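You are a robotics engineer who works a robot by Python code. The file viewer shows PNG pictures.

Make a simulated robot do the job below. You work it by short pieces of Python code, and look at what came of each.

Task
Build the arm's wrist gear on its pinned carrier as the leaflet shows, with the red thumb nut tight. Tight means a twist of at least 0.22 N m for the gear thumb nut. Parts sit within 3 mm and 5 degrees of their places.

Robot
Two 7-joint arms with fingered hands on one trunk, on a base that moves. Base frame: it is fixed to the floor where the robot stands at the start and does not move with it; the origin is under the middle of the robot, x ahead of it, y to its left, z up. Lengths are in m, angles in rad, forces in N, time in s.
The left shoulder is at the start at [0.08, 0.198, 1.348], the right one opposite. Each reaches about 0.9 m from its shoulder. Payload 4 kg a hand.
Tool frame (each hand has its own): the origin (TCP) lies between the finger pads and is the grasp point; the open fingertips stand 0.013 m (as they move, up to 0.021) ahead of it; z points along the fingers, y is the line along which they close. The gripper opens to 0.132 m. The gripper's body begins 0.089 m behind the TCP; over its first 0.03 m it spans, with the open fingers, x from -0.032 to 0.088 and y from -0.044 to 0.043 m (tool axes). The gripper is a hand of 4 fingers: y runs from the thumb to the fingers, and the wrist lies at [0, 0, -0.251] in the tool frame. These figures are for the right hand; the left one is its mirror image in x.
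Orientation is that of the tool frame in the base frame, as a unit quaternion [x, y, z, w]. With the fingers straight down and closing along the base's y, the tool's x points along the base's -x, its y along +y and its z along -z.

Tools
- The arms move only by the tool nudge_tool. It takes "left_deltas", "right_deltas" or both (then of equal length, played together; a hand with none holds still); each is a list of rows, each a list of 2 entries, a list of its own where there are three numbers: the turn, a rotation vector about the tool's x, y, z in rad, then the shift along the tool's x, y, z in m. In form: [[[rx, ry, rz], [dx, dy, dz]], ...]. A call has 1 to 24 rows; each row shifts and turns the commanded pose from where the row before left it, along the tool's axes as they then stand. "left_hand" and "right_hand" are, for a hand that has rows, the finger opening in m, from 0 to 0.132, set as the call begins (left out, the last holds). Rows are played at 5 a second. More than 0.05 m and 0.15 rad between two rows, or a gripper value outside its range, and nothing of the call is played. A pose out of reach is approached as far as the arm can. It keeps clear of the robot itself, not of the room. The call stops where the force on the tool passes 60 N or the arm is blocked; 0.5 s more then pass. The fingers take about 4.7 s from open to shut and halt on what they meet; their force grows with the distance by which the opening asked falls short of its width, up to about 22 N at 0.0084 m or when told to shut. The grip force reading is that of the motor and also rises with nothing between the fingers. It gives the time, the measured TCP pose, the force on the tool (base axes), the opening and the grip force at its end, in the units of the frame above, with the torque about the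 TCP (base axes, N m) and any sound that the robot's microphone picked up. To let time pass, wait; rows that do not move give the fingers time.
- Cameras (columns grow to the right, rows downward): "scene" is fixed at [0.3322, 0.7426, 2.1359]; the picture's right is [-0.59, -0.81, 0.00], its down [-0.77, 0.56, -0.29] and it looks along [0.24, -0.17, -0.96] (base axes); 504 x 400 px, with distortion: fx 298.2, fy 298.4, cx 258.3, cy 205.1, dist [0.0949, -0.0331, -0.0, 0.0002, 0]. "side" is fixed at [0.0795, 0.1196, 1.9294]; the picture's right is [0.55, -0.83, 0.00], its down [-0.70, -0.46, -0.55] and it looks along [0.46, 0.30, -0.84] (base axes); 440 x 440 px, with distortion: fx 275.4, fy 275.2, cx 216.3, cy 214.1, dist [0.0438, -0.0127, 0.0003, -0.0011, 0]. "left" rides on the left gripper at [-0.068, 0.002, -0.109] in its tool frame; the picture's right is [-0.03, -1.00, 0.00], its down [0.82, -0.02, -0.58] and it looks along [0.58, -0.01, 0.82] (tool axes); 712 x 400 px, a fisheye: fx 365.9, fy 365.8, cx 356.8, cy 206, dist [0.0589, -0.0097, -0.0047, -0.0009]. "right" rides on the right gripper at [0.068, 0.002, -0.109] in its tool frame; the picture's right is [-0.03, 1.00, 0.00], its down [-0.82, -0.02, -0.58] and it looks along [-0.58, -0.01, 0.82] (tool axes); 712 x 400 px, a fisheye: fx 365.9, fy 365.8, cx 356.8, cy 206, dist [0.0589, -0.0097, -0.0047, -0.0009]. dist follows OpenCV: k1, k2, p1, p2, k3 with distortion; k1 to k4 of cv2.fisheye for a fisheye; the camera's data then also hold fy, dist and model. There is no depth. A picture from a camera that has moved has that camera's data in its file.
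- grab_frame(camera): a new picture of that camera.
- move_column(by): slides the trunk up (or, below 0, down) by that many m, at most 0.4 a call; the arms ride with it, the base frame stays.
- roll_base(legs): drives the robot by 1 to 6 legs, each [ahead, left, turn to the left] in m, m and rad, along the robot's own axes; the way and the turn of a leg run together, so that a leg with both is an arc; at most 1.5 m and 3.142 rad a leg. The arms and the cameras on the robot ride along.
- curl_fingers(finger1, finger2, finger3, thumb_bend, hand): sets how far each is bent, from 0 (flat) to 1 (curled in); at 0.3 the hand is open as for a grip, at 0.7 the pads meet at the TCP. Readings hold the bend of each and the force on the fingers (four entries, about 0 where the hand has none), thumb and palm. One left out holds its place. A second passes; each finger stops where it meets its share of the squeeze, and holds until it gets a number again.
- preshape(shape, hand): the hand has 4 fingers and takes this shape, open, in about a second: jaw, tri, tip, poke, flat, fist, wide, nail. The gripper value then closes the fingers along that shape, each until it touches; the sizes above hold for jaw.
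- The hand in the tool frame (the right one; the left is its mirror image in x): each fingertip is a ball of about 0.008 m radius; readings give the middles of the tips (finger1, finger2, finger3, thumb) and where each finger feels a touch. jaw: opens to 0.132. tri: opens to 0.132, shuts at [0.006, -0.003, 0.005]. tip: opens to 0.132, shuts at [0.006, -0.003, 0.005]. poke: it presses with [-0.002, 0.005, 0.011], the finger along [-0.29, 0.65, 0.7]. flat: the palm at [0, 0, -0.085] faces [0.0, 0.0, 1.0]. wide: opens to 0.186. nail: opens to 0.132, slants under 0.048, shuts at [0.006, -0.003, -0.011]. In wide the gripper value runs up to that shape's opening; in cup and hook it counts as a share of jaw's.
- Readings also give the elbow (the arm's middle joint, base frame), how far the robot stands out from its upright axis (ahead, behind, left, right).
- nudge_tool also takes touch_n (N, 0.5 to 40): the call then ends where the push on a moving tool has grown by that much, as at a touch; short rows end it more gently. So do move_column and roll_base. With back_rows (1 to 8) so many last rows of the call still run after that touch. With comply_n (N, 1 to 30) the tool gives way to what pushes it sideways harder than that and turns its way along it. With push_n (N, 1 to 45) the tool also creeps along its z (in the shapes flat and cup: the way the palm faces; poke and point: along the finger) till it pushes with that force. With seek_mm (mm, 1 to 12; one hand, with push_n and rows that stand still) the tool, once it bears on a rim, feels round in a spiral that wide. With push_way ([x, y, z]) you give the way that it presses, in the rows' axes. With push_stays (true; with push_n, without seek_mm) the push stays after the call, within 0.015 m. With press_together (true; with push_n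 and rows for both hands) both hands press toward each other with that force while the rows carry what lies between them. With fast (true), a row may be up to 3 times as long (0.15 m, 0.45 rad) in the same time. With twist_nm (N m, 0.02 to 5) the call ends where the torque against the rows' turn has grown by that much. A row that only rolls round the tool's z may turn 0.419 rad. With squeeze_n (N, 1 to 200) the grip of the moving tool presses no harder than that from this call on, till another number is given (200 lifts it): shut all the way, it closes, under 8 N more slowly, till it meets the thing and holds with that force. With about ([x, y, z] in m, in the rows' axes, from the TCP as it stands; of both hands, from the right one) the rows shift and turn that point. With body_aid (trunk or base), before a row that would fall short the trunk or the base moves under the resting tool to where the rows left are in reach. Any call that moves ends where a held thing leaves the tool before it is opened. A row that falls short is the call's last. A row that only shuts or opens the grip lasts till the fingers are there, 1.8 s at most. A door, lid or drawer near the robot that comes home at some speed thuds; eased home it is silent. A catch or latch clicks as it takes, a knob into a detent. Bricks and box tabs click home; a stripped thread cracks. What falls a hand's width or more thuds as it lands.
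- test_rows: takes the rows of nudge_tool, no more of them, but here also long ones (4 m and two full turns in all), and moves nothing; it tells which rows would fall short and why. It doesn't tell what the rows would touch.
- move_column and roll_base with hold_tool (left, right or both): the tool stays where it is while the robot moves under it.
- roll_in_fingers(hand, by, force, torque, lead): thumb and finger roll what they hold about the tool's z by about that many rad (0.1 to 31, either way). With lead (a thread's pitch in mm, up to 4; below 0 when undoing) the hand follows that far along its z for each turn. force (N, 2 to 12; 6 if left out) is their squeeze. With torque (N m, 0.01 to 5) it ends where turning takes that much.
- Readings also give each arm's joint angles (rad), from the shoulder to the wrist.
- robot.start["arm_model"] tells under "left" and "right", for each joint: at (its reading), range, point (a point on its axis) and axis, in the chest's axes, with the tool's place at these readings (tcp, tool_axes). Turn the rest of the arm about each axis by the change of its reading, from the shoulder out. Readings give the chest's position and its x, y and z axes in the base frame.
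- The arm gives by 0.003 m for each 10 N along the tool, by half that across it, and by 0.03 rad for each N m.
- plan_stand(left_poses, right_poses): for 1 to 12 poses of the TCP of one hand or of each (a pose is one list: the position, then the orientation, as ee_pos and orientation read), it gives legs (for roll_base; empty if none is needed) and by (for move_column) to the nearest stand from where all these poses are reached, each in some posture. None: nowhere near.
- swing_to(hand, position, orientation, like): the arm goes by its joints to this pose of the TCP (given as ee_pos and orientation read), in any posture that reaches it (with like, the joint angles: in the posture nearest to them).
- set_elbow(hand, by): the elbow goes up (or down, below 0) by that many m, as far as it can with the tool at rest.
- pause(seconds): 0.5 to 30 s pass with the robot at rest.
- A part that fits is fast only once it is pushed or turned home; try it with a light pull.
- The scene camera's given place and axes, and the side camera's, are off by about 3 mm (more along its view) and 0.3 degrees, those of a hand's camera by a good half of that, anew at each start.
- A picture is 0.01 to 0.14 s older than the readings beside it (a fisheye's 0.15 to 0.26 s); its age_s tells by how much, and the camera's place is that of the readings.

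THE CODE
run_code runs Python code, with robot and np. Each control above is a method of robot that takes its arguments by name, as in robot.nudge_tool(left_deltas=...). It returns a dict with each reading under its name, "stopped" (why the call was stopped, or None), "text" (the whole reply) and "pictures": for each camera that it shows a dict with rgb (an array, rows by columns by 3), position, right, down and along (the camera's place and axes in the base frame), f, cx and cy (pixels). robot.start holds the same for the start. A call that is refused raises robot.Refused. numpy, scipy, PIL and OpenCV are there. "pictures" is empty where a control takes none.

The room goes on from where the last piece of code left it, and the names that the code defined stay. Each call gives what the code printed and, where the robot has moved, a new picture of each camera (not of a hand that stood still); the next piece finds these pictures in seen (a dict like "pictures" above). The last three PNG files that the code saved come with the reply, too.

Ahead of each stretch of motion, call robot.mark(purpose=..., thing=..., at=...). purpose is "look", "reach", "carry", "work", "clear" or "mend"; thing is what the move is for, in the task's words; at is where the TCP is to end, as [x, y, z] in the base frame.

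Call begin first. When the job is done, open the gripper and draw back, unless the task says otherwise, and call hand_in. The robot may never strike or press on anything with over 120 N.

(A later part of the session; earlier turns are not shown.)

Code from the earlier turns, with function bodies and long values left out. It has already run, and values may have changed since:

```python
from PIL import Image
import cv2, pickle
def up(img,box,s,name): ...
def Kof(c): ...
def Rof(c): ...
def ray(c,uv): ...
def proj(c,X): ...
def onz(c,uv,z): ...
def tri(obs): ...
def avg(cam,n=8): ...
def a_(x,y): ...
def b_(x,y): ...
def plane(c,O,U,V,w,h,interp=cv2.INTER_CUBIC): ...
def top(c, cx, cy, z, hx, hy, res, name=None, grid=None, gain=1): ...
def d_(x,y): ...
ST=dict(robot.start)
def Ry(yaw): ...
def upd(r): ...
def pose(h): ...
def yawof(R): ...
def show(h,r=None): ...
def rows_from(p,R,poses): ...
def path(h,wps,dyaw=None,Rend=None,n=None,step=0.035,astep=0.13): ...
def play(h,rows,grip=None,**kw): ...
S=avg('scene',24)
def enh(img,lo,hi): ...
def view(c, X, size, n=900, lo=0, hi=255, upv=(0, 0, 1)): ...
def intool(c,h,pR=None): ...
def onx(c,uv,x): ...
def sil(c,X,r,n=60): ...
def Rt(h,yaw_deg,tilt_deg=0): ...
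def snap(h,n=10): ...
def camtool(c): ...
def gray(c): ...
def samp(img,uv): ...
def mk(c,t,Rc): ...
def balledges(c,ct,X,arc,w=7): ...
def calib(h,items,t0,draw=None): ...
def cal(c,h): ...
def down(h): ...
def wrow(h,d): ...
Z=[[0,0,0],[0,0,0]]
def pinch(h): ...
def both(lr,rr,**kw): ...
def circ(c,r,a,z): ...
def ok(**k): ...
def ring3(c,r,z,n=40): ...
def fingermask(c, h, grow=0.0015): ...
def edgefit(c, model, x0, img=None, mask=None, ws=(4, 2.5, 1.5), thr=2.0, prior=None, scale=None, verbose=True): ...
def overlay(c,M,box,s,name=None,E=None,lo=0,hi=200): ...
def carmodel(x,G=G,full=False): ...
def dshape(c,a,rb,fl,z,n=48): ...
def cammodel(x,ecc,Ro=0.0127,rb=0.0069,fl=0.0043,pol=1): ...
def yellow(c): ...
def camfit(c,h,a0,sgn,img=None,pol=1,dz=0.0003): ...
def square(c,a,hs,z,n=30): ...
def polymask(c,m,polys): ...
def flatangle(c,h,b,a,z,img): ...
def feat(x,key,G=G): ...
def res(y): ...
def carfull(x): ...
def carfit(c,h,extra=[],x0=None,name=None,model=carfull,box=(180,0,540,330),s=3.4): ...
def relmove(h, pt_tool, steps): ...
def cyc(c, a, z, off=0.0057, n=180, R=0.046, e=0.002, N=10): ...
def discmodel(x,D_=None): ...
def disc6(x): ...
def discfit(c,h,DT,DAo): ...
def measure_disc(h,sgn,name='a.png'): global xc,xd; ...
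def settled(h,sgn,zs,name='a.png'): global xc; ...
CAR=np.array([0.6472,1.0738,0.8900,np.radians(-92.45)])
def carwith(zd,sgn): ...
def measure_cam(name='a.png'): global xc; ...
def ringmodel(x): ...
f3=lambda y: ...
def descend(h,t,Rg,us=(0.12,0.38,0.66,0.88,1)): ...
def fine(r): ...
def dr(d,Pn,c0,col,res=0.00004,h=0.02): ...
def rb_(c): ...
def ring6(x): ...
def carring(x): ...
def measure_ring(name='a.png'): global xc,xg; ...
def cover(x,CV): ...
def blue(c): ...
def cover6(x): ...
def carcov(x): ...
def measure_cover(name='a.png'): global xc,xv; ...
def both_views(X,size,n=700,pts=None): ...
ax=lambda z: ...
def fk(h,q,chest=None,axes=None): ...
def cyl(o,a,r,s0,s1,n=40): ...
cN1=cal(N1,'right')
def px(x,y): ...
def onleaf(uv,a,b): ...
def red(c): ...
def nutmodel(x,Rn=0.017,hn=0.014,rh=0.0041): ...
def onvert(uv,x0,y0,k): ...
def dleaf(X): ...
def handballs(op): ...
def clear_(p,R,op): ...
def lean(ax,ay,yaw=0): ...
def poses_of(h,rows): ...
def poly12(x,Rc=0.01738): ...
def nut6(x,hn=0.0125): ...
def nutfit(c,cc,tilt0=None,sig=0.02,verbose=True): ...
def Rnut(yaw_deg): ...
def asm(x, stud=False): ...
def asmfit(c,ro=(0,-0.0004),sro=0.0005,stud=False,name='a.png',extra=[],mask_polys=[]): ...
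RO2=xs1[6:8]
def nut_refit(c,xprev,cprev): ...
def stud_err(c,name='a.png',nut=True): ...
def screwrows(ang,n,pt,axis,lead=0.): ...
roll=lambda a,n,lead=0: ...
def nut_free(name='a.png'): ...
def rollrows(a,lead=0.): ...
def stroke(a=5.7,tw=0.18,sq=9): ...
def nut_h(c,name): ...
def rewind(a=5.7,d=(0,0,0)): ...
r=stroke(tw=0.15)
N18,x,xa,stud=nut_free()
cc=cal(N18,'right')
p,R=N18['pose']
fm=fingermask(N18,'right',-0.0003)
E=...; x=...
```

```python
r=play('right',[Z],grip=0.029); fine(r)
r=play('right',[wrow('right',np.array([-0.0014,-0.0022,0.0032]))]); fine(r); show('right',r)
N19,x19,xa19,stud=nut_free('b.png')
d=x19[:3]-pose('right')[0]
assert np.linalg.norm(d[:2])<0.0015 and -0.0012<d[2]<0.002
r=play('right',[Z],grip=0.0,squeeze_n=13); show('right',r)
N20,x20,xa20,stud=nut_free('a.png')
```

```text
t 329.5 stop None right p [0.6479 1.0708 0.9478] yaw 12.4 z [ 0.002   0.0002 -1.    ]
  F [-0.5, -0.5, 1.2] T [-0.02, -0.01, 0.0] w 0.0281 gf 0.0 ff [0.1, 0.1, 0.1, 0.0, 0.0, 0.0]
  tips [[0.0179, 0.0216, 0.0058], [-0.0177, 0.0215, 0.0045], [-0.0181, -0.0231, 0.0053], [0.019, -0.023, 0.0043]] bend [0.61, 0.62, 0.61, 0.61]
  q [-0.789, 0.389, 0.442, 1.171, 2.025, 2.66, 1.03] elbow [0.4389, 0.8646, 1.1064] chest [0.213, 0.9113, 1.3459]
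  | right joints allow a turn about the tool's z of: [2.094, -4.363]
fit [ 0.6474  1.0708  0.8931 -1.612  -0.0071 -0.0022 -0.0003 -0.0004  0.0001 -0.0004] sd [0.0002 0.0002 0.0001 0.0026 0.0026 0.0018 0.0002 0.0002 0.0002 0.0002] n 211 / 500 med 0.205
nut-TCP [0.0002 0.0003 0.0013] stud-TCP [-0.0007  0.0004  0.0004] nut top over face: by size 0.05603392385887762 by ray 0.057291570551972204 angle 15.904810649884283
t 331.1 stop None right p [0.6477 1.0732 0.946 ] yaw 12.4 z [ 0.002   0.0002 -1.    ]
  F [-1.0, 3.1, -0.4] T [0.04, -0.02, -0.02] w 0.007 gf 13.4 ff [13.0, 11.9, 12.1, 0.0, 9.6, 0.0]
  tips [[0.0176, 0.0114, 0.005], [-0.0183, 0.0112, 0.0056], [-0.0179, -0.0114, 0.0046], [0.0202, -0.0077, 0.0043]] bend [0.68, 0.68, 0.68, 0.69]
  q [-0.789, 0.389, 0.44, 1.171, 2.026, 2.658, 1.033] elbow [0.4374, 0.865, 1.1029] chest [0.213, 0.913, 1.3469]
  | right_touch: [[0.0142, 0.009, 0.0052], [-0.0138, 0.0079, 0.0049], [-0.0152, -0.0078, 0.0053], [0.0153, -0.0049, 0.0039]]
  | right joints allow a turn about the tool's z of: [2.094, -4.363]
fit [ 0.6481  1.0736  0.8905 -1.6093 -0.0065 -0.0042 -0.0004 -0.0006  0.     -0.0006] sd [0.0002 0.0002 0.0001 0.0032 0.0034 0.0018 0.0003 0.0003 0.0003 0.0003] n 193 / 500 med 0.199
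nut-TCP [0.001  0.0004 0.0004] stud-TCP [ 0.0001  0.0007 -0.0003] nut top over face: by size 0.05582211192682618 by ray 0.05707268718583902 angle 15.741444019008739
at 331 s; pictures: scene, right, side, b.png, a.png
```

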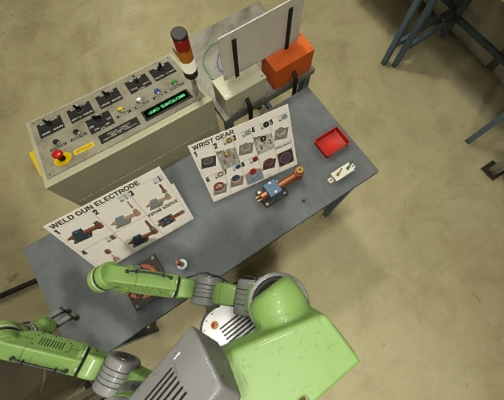

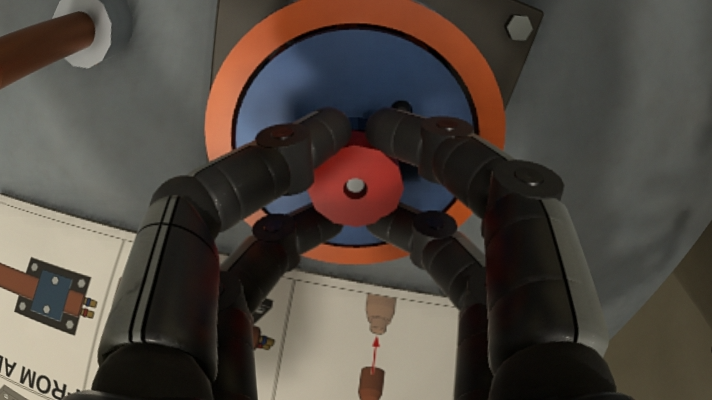

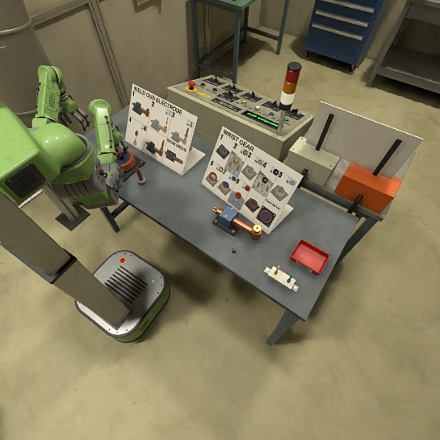

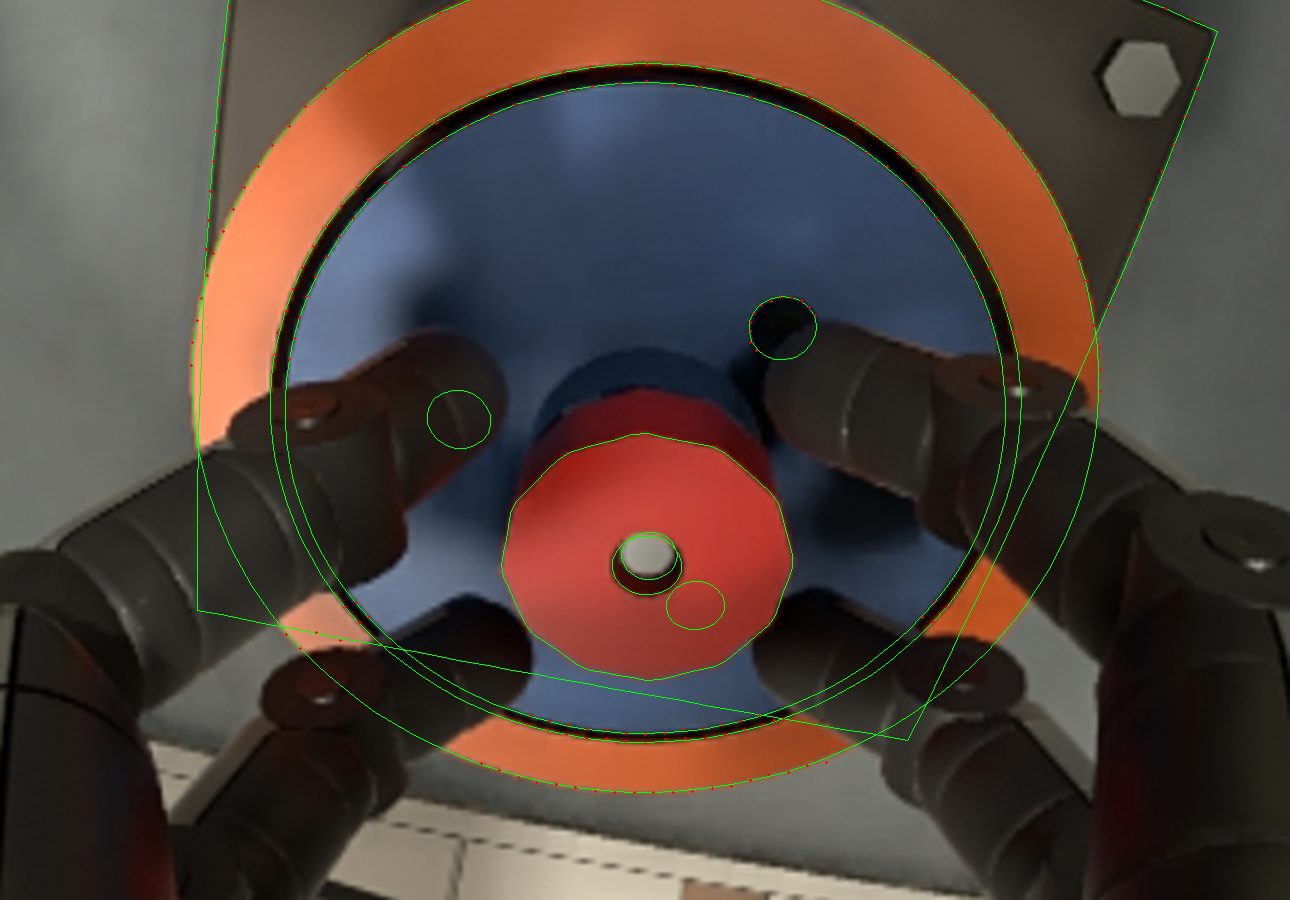

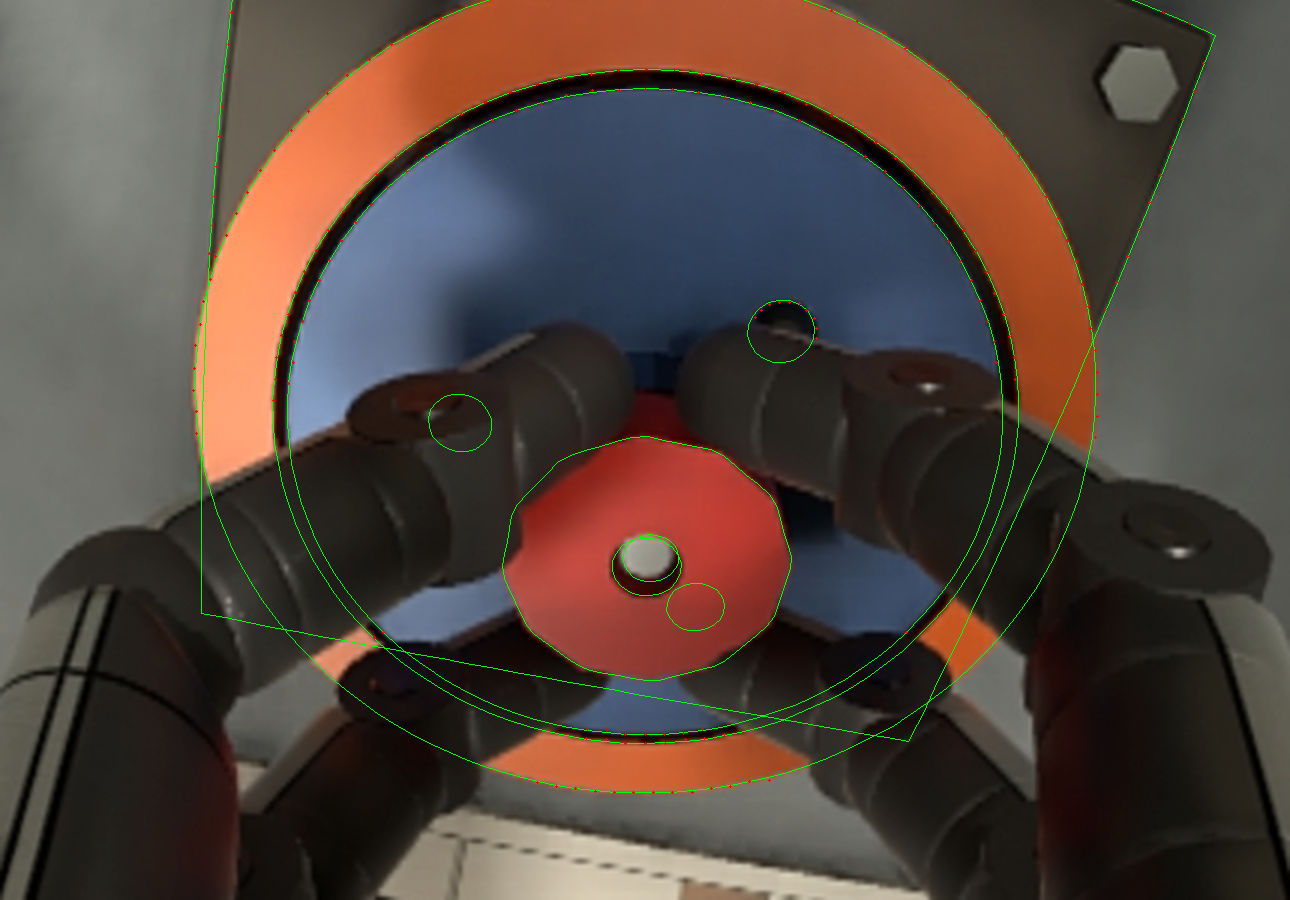

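```python
robot.mark(purpose='work',thing='red thumb nut',at=[0.648,1.074,0.946])
r=play('right',[[[0,0,0.025],[0,0,0]]]*24,twist_nm=0.32); show('right',r)
N21,x21,xa21,stud=nut_free('a.png')
```

```text
t 337.9 stop stopped in row 20 (right hand): the torque grew by the amount asked; the commanded pose is now the measured one right p [0.6483 1.0735 0.9461] yaw -13.0 z [-0.0018  0.0022 -1.    ]
  F [0.1, 2.6, -0.1] T [0.03, -0.02, 0.22] w 0.0061 gf 13.1 ff [37.6, 17.2, 34.3, 0.0, 13.7, 0.1]
  tips [[0.0181, 0.0086, 0.0042], [-0.0185, 0.0106, 0.0039], [-0.0177, -0.0071, 0.0036], [0.0204, -0.0041, 0.0035]] bend [0.7, 0.69, 0.71, 0.7]
  q [-0.787, 0.429, 0.351, 1.234, 2.004, 2.691, 1.447] elbow [0.4415, 0.864, 1.0987] chest [0.2132, 0.9129, 1.3469]
  | right_touch: [[0.0152, 0.0063, 0.0047], [-0.014, 0.0089, 0.0039], [-0.0155, -0.0061, 0.0037], [0.0145, -0.0033, 0.0028]]
  | right joints allow a turn about the tool's z of: [1.571, -4.887]
  | stopped in row 20 (right hand): the torque grew by the amount asked; the commanded pose is now the measured one
fit [ 0.6483  1.0728  0.8918 -1.6256 -0.0033 -0.0006 -0.0004 -0.0002 -0.0001  0.0002] sd [0.0004 0.0002 0.0001 0.0026 0.0025 0.0017 0.0004 0.0002 0.0004 0.0002] n 201 / 500 med 0.191
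nut-TCP [ 0.0002 -0.0002  0.002 ] stud-TCP [-0.0001 -0.0005  0.0009] nut top over face: by size 0.05629087686376488 by ray 0.056594614852314984 angle 17.017798265163634
at 338 s; pictures: scene, right, side, a.png
```

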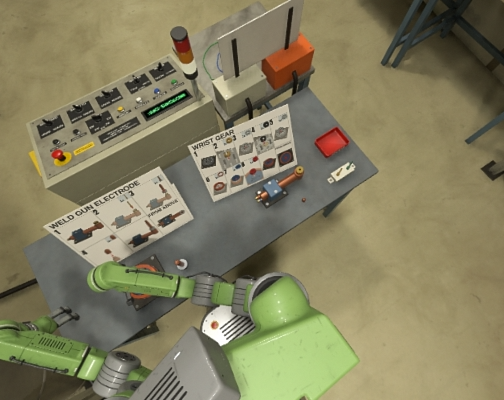

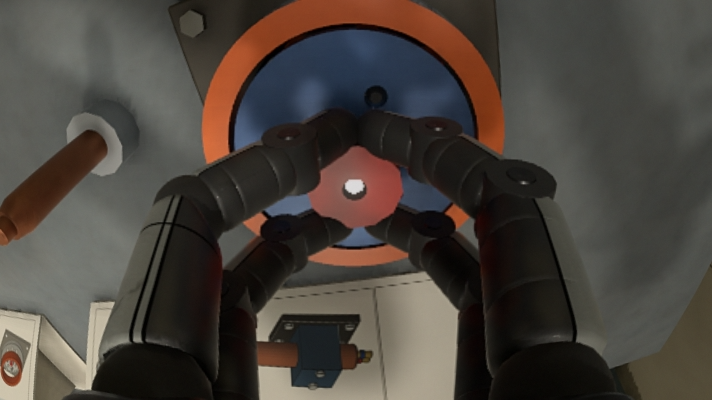

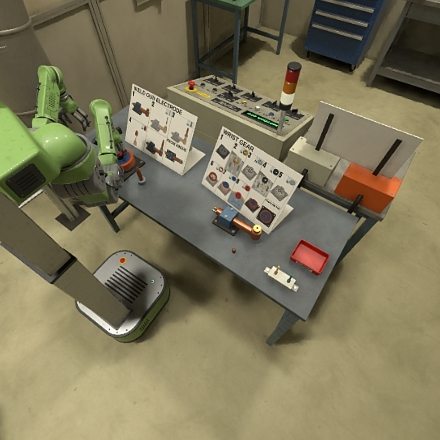

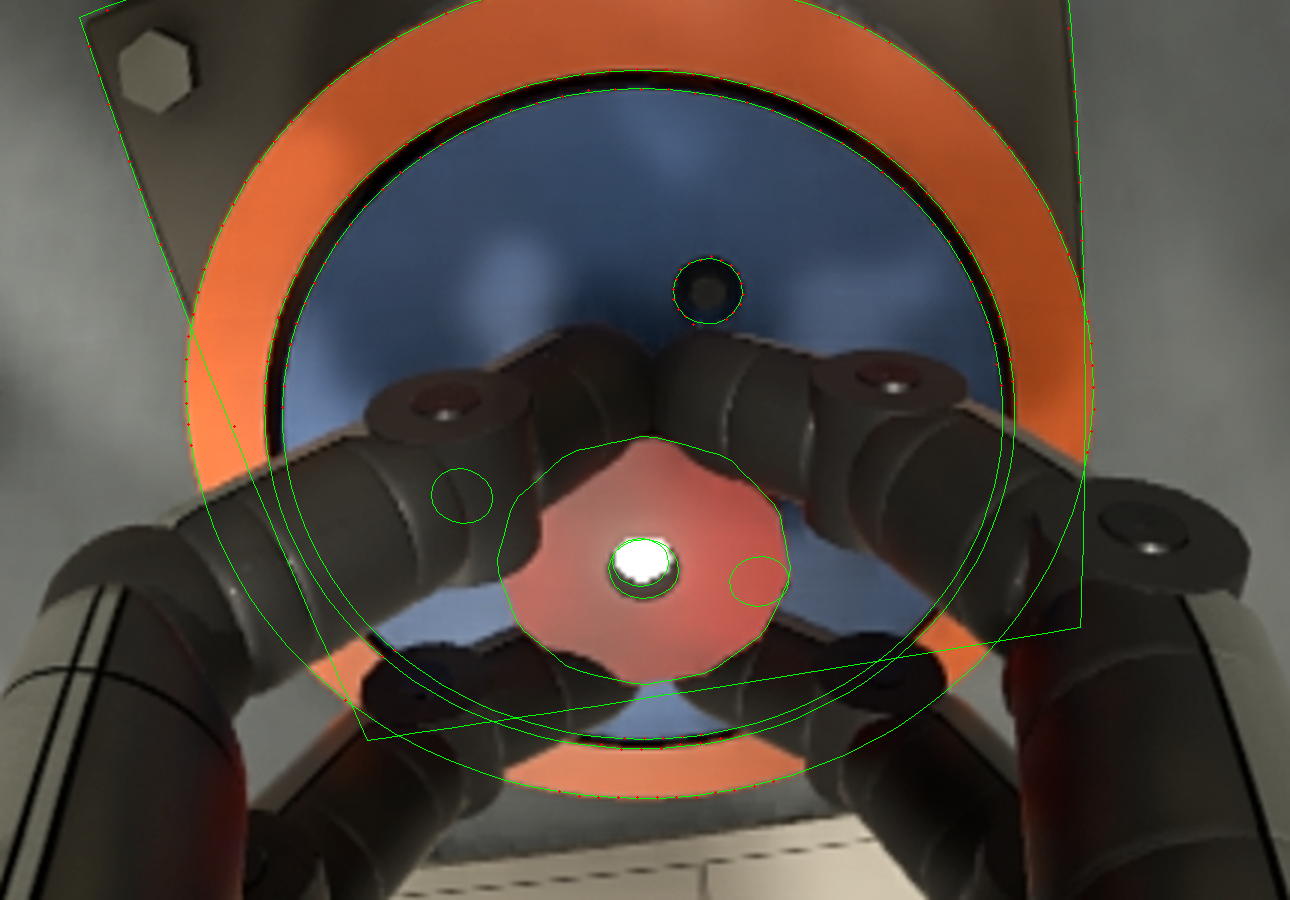

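```python
r=play('right',[[[0,0,0.02],[0,0,0]]]*4,twist_nm=0.2); show('right',r)
N22,x22,xa22,stud=nut_free('a.png')
for cq,xq in((N19,x19),(N20,x20),(N21,x21),(N22,x22)): print(np.degrees(yawof(cq['pose'][1])),np.degrees(xq[3])%30)
```

```text
t 339.5 stop None right p [0.6483 1.0735 0.9462] yaw -17.1 z [-0.004   0.0006 -1.    ]
  F [0.2, 2.1, 0.4] T [0.05, 0.03, 0.42] w 0.006 gf 12.9 ff [41.6, 14.5, 39.7, 0.0, 12.9, 0.0]
  tips [[0.018, 0.0077, 0.0041], [-0.0185, 0.0106, 0.0039], [-0.0177, -0.0071, 0.0036], [0.0204, -0.0041, 0.0035]] bend [0.71, 0.69, 0.71, 0.7]
  q [-0.789, 0.435, 0.339, 1.239, 1.993, 2.702, 1.513] elbow [0.4419, 0.8677, 1.0966] chest [0.2134, 0.913, 1.3469]
  | right_touch: [[0.0147, 0.0059, 0.0039], [-0.0151, 0.0089, 0.0039], [-0.0155, -0.0066, 0.003], [0.0145, -0.0046, 0.0036]]
  | right joints allow a turn about the tool's z of: [1.571, -4.887]
fit [ 0.6484  1.073   0.8919 -1.6259 -0.0058  0.0009 -0.0007 -0.0005 -0.0003 -0.    ] sd [0.0004 0.0002 0.0001 0.0018 0.0028 0.0017 0.0004 0.0002 0.0004 0.0002] n 205 / 500 med 0.155
nut-TCP [-0.0024  0.0007  0.0065] stud-TCP [ 0.0002 -0.0002  0.0008] nut top over face: by size 0.060787378152224014 by ray 0.05647078873765565 angle 24.119873046875
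12.40192968325286 13.541710702111295
12.40192968325286 13.537566858733303
-12.971432280431495 13.875451898286931
-17.135112309922075 20.9638671875
at 340 s; pictures: scene, right, side, a.png
```

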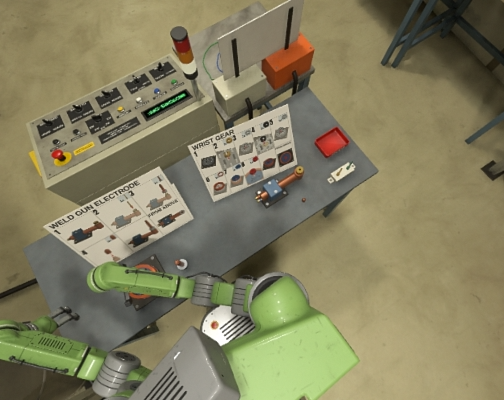

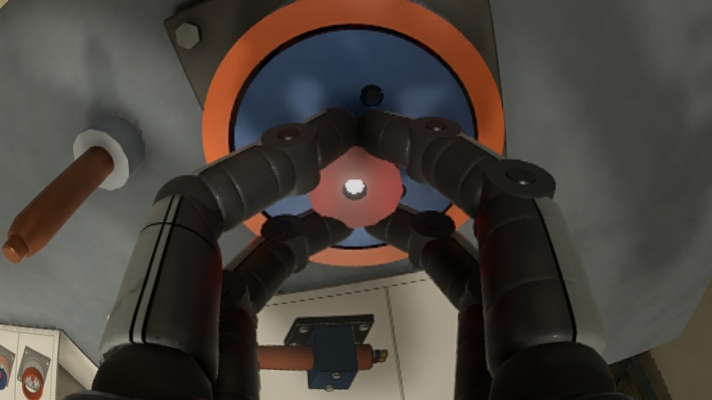

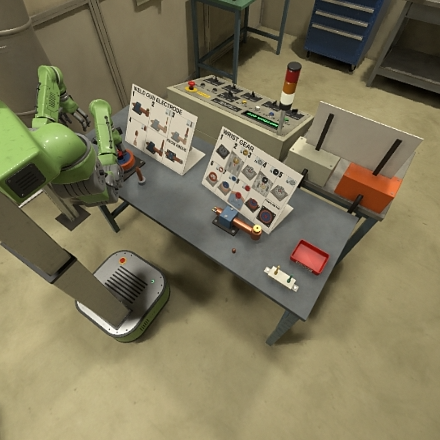

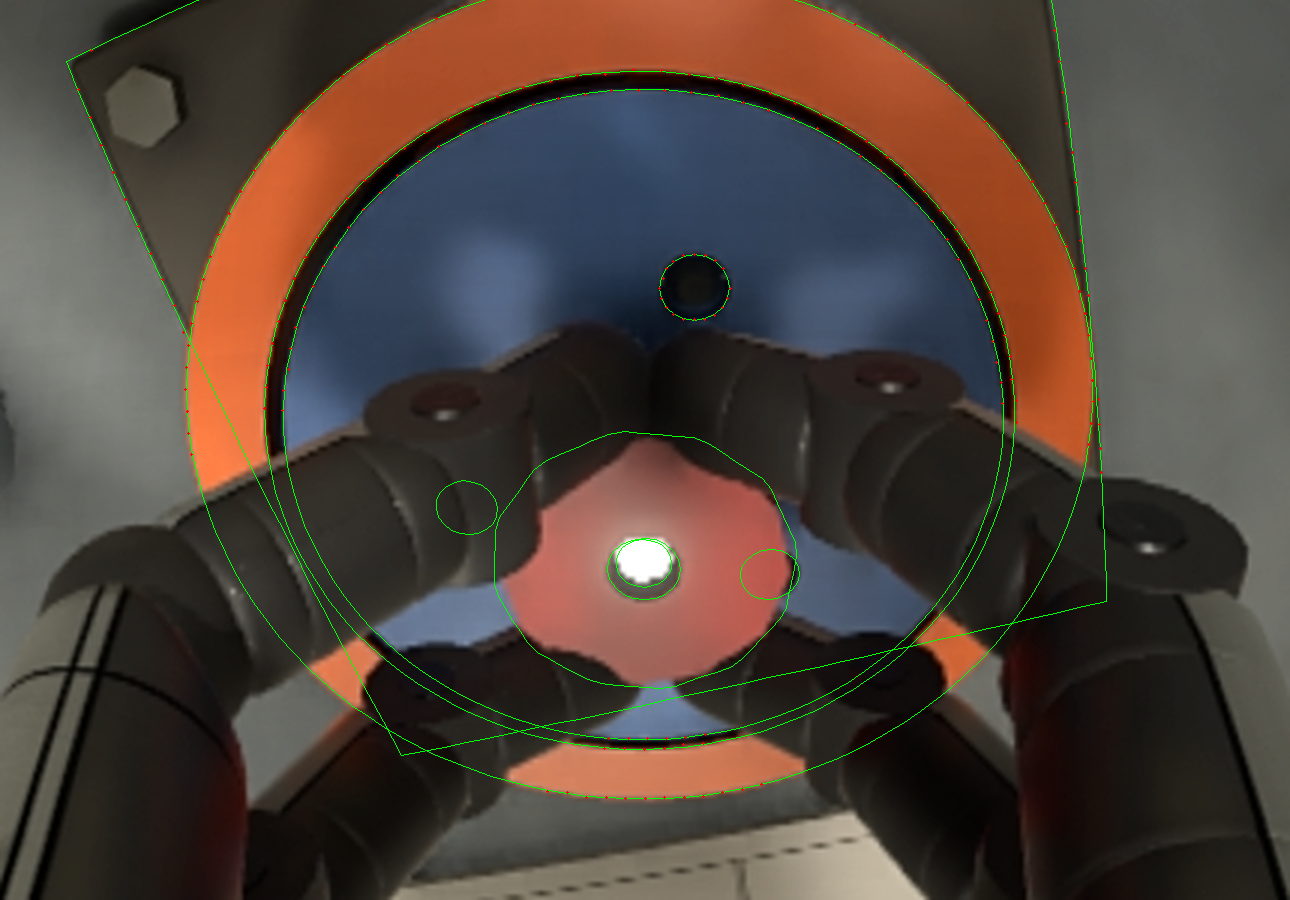

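```python
END=[0.60,0.98,1.08]
p,R=pose('right'); mk_rows=lambda p:path('right',[[p[0],p[1],0.98],[0.64,1.06,1.03],END],n=8)
ok(right_deltas=mk_rows(p))
robot.mark(purpose='clear',thing='red thumb nut',at=END)
r=play('right',[Z],grip=0.045); show('right',r); fine(r)
N23,x23,xa23,stud=nut_free('a.png')
assert max(ST['right_finger forces'])<0.6 and 0.0545<x23[2]-xa23[2]<0.057
print('nut angle',np.degrees(x23[3])%30)
```

```text
right hand would fall short: row 7, 8 (row 7: joint 3, 6 at its end (1 is at the shoulder); short by 0.017 m and 0.0 rad; the last pose is in reach with the trunk moved by 0.05 m; with body_aid the robot looks for a place from which the rows are in reach)
right fingertips at the last pose, as now bent (base frame): [[0.583, 0.992, 1.074], [0.618, 0.985, 1.075], [0.612, 0.967, 1.076], [0.577, 0.981, 1.075]]
Traceback (most recent call last):
  File "code111", line 3, in <module>
    ok(right_deltas=mk_rows(p))
    ~~^^^^^^^^^^^^^^^^^^^^^^^^^
  File "code31", line 4, in ok
    if not t['text'].startswith('every row'): print(t['text']); raise SystemExit('not in reach')
                                                                ^^^^^^^^^^^^^^^^^^^^^^^^^^^^^^^^
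SystemExit: not in reach
at 340 s; pictures: scene, side
```

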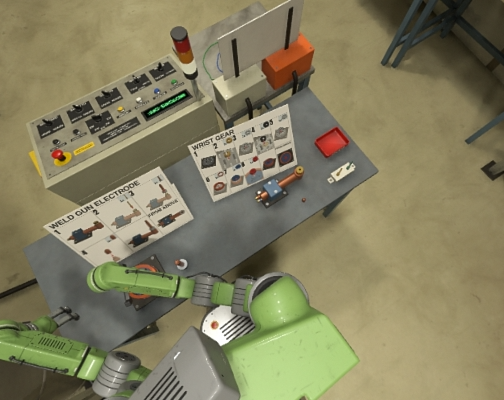

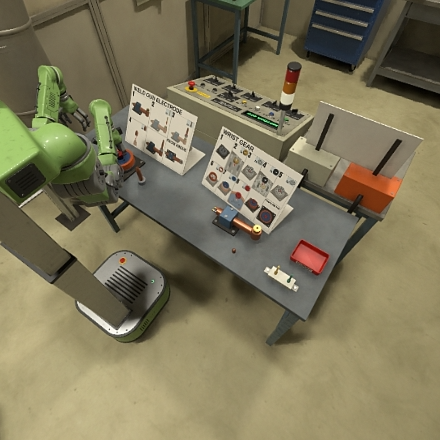

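```python
END=[0.56,1.03,1.045]
p,R=pose('right'); mk_rows=lambda p:path('right',[[p[0],p[1],0.98],[0.63,1.067,1.02],END],n=8)
ok(right_deltas=mk_rows(p))
robot.mark(purpose='clear',thing='red thumb nut',at=END)
r=play('right',[Z],grip=0.045); show('right',r); fine(r)
N23,x23,xa23,stud=nut_free('a.png')
print('nut angle',np.degrees(x23[3])%30)
```

```text
t 340.7 stop None right p [0.6481 1.0746 0.9466] yaw -18.1 z [-0.0023 -0.0017 -1.    ]
  F [0.2, 1.1, 0.0] T [-0.01, 0.01, 0.01] w 0.0453 gf 0.0 ff [0.1, 0.1, 0.0, 0.0, 0.0, 0.0]
  tips [[0.0173, 0.0315, 0.0051], [-0.0175, 0.031, 0.0046], [-0.0181, -0.0318, 0.0054], [0.0189, -0.0312, 0.0048]] bend [0.56, 0.56, 0.56, 0.56]
  q [-0.789, 0.436, 0.34, 1.239, 1.988, 2.707, 1.52] elbow [0.4404, 0.8647, 1.1037] chest [0.2132, 0.9126, 1.3469]
  | right joints allow a turn about the tool's z of: [1.571, -4.887]
fit [ 0.648   1.0747  0.891  -1.6286 -0.0072 -0.0008 -0.0004 -0.0004 -0.0001  0.    ] sd [0.0004 0.0001 0.0001 0.002  0.0021 0.0016 0.0004 0.0002 0.0004 0.0002] n 254 / 500 med 0.194
nut-TCP [0.0007 0.0004 0.0001] stud-TCP [-0.0001  0.0005 -0.0004] nut top over face: by size 0.05572385515139211 by ray 0.057025367747350786 angle 13.621039486809181
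nut angle 10.307759787712778
at 341 s; pictures: scene, right, side, a.png
```

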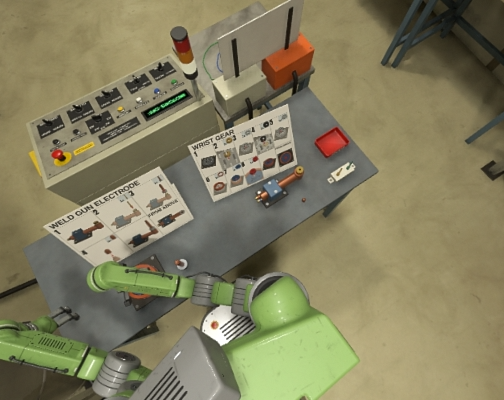

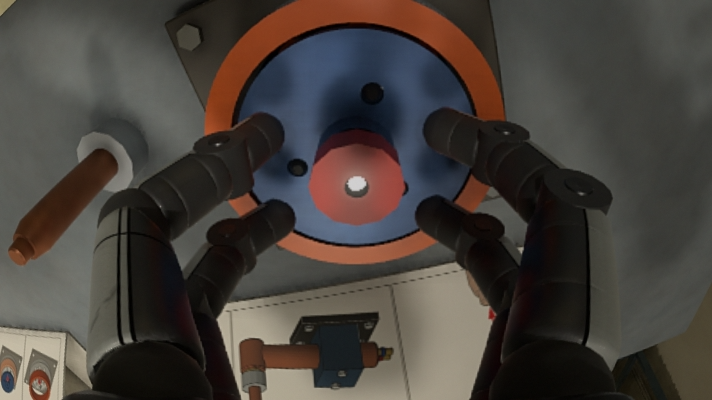

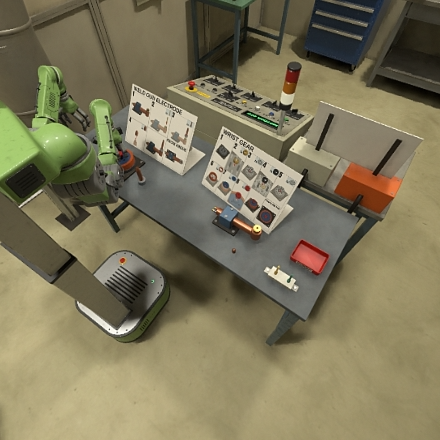

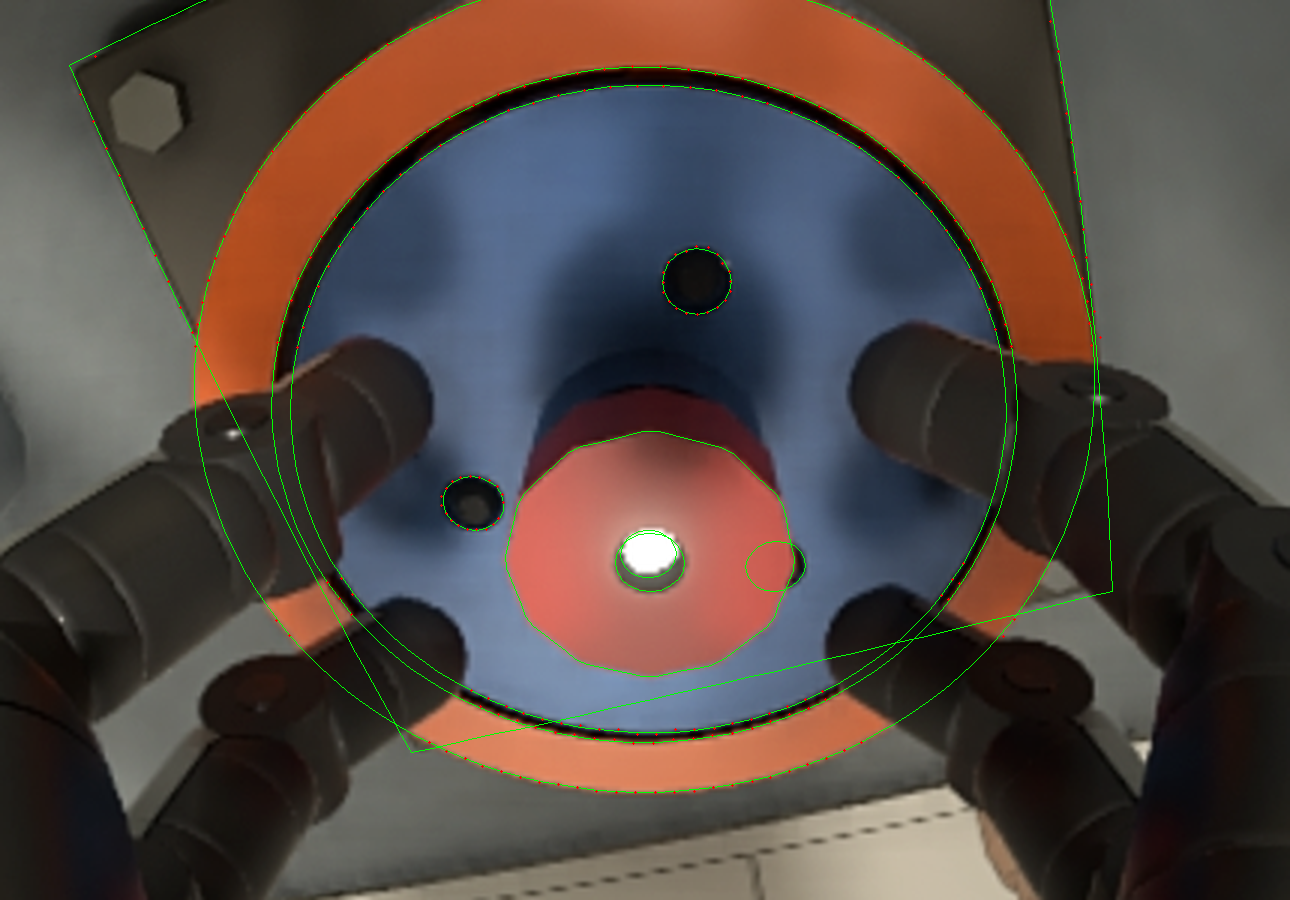

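```python
r=play('right',mk_rows(pose('right')[0]),grip=0.08); show('right',r); fine(r)
NF=snap('right',12); cF=cal(NF,'right'); csF=avg('scene',16); cdF=avg('side',16)
xa,stud=asmfit(NF,RO2,0.001,name='a.png',mask_polys=[ring3(CAR[:2],0.019,0.946)])
ims=[np.array(view(cam,[0.647,1.074,0.92],0.2,600)[0]) for cam in (cF,cdF)]; Image.fromarray(np.hstack(ims)).save('a.png')
Image.fromarray(np.hstack([cv2.resize(q['rgb'][20:350,10:400],None,fx=2,fy=2,interpolation=cv2.INTER_CUBIC) for q in (S,csF)])).save('b.png')
im,to,back=view(cN1,[0.80,0.47,0.98],0.5,1100); im.save('c.png')
```

```text
t 343.4 stop None right p [0.5578 1.0286 1.0429] yaw -17.9 z [ 0.0009  0.0059 -1.    ]
  F [0.0, 0.0, -0.5] T [0.03, 0.0, -0.01] w 0.0797 gf 0.1 ff [0.0, 0.1, 0.0, 0.1, 0.0, 0.0]
  tips [[0.0186, 0.0477, 0.0051], [-0.0181, 0.0484, 0.0063], [-0.0173, -0.0474, 0.005], [0.019, -0.0467, 0.0049]] bend [0.46, 0.46, 0.46, 0.46]
  q [-0.862, -0.279, 1.606, 0.747, 1.831, 2.88, 1.436] elbow [0.3707, 0.8074, 1.1798] chest [0.2118, 0.9107, 1.3465]
  | right joints allow a turn about the tool's z of: [1.396, -4.538]
fit [ 0.6478  1.0723  0.89   -1.6189 -0.0033  0.0056 -0.0019  0.0005 -0.0019  0.0004] sd [0.0002 0.0001 0.0002 0.0016 0.0027 0.0023 0.0002 0.0002 0.0002 0.0002] n 302 / 500 med 0.194
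at 343 s; pictures: scene, right, side, a.png, b.png, c.png
```

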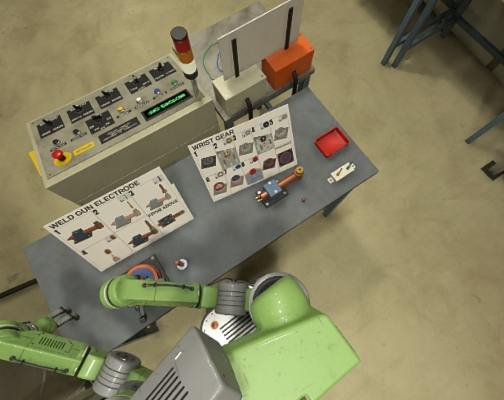

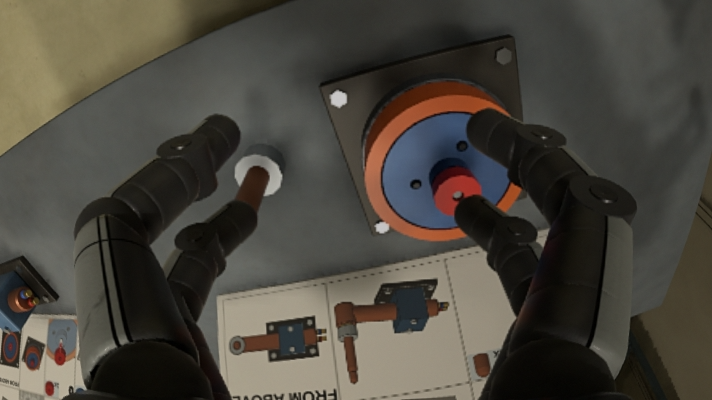

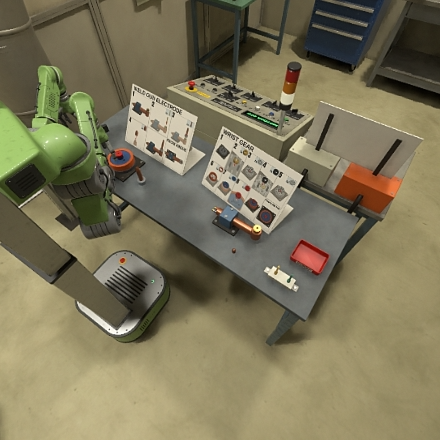

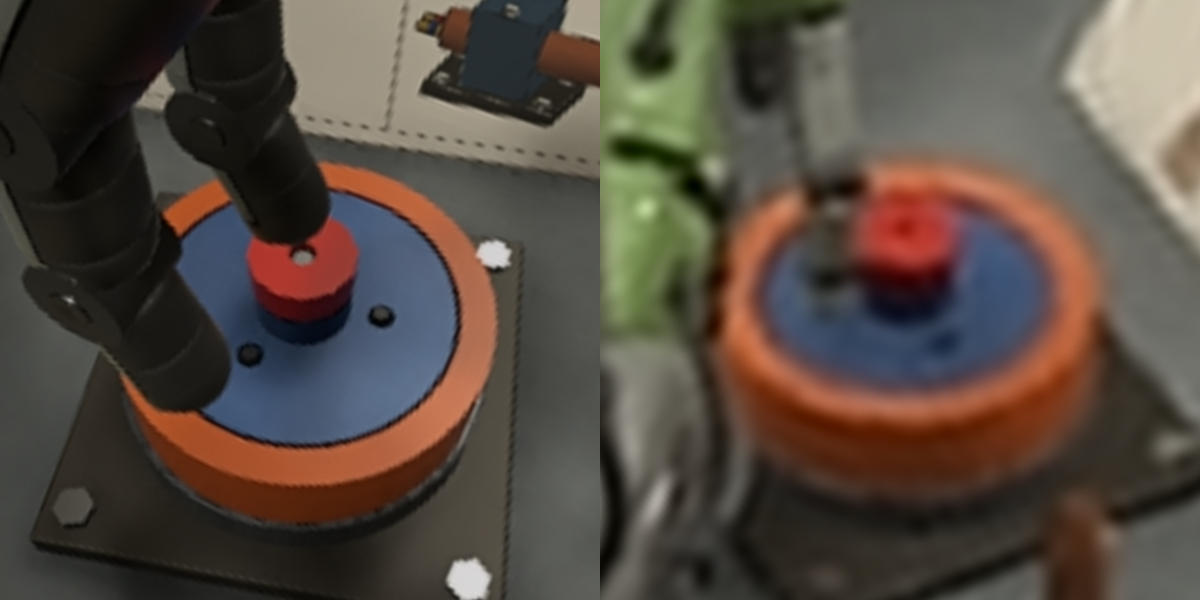

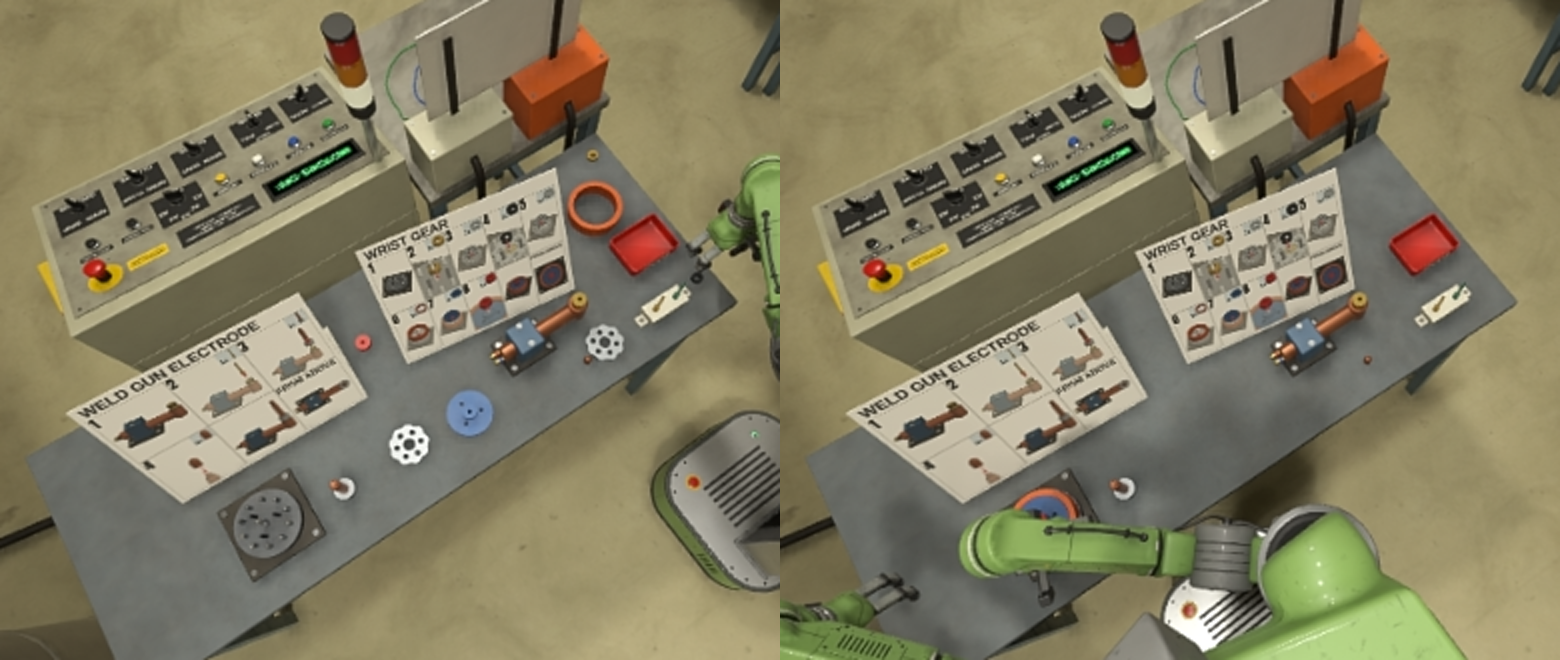

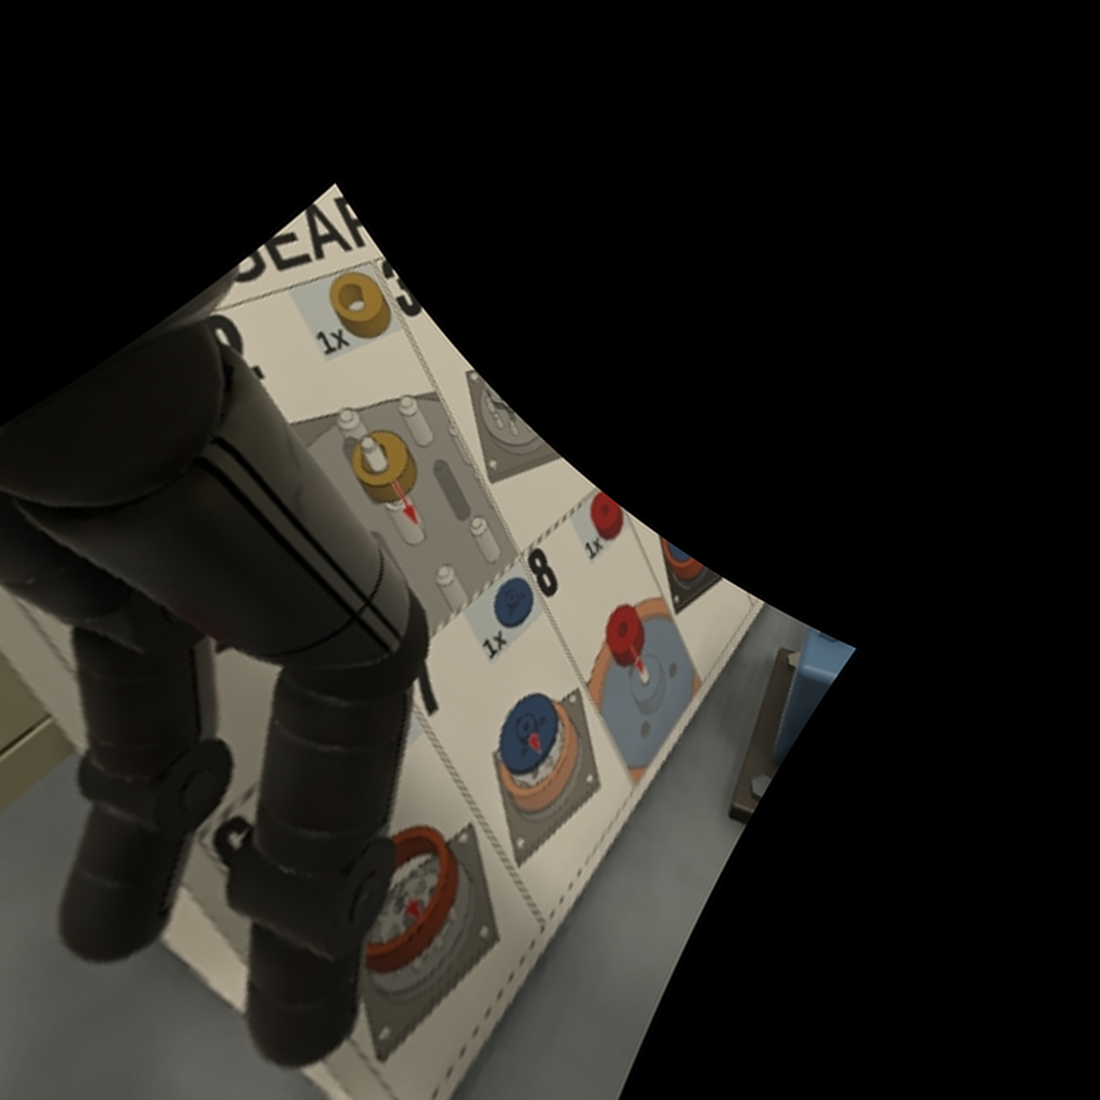

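```python
NF=snap('right',30); cF=cal(NF,'right')
im,to,back=view(cF,[0.6465,1.073,0.935],0.06,900,0,150); im.save('a.png')
```

```text
at 343 s; pictures: a.png
```

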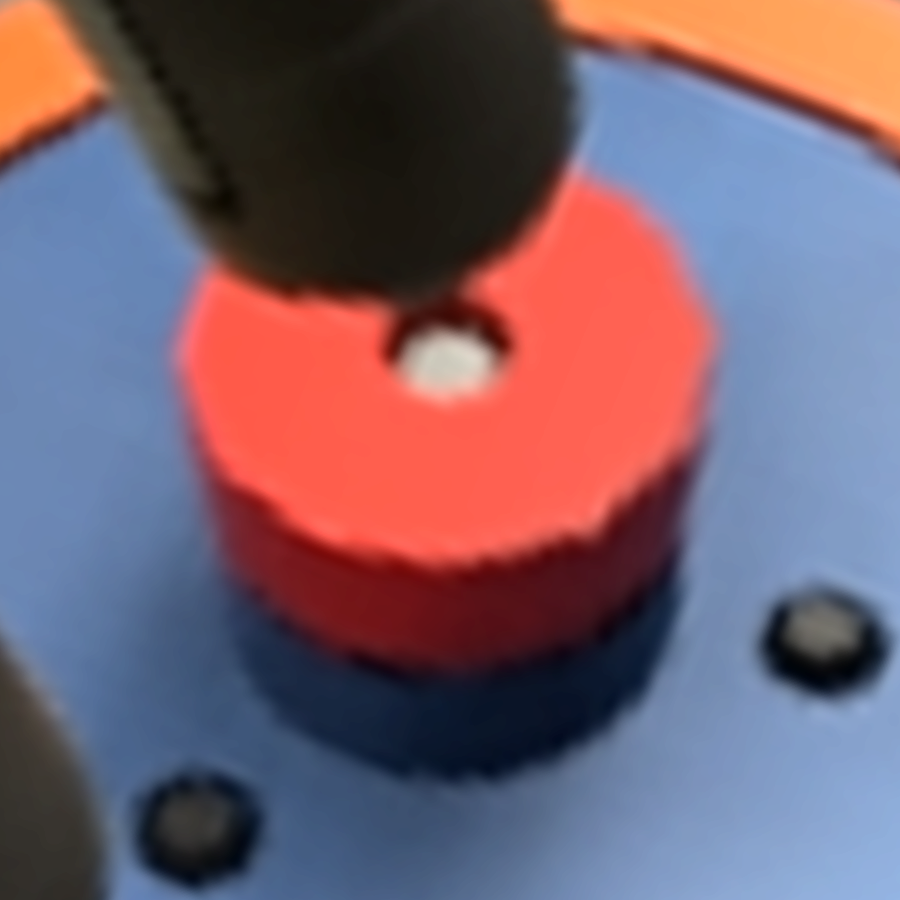

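Request:
hand_in()

```text
Handed in.
```

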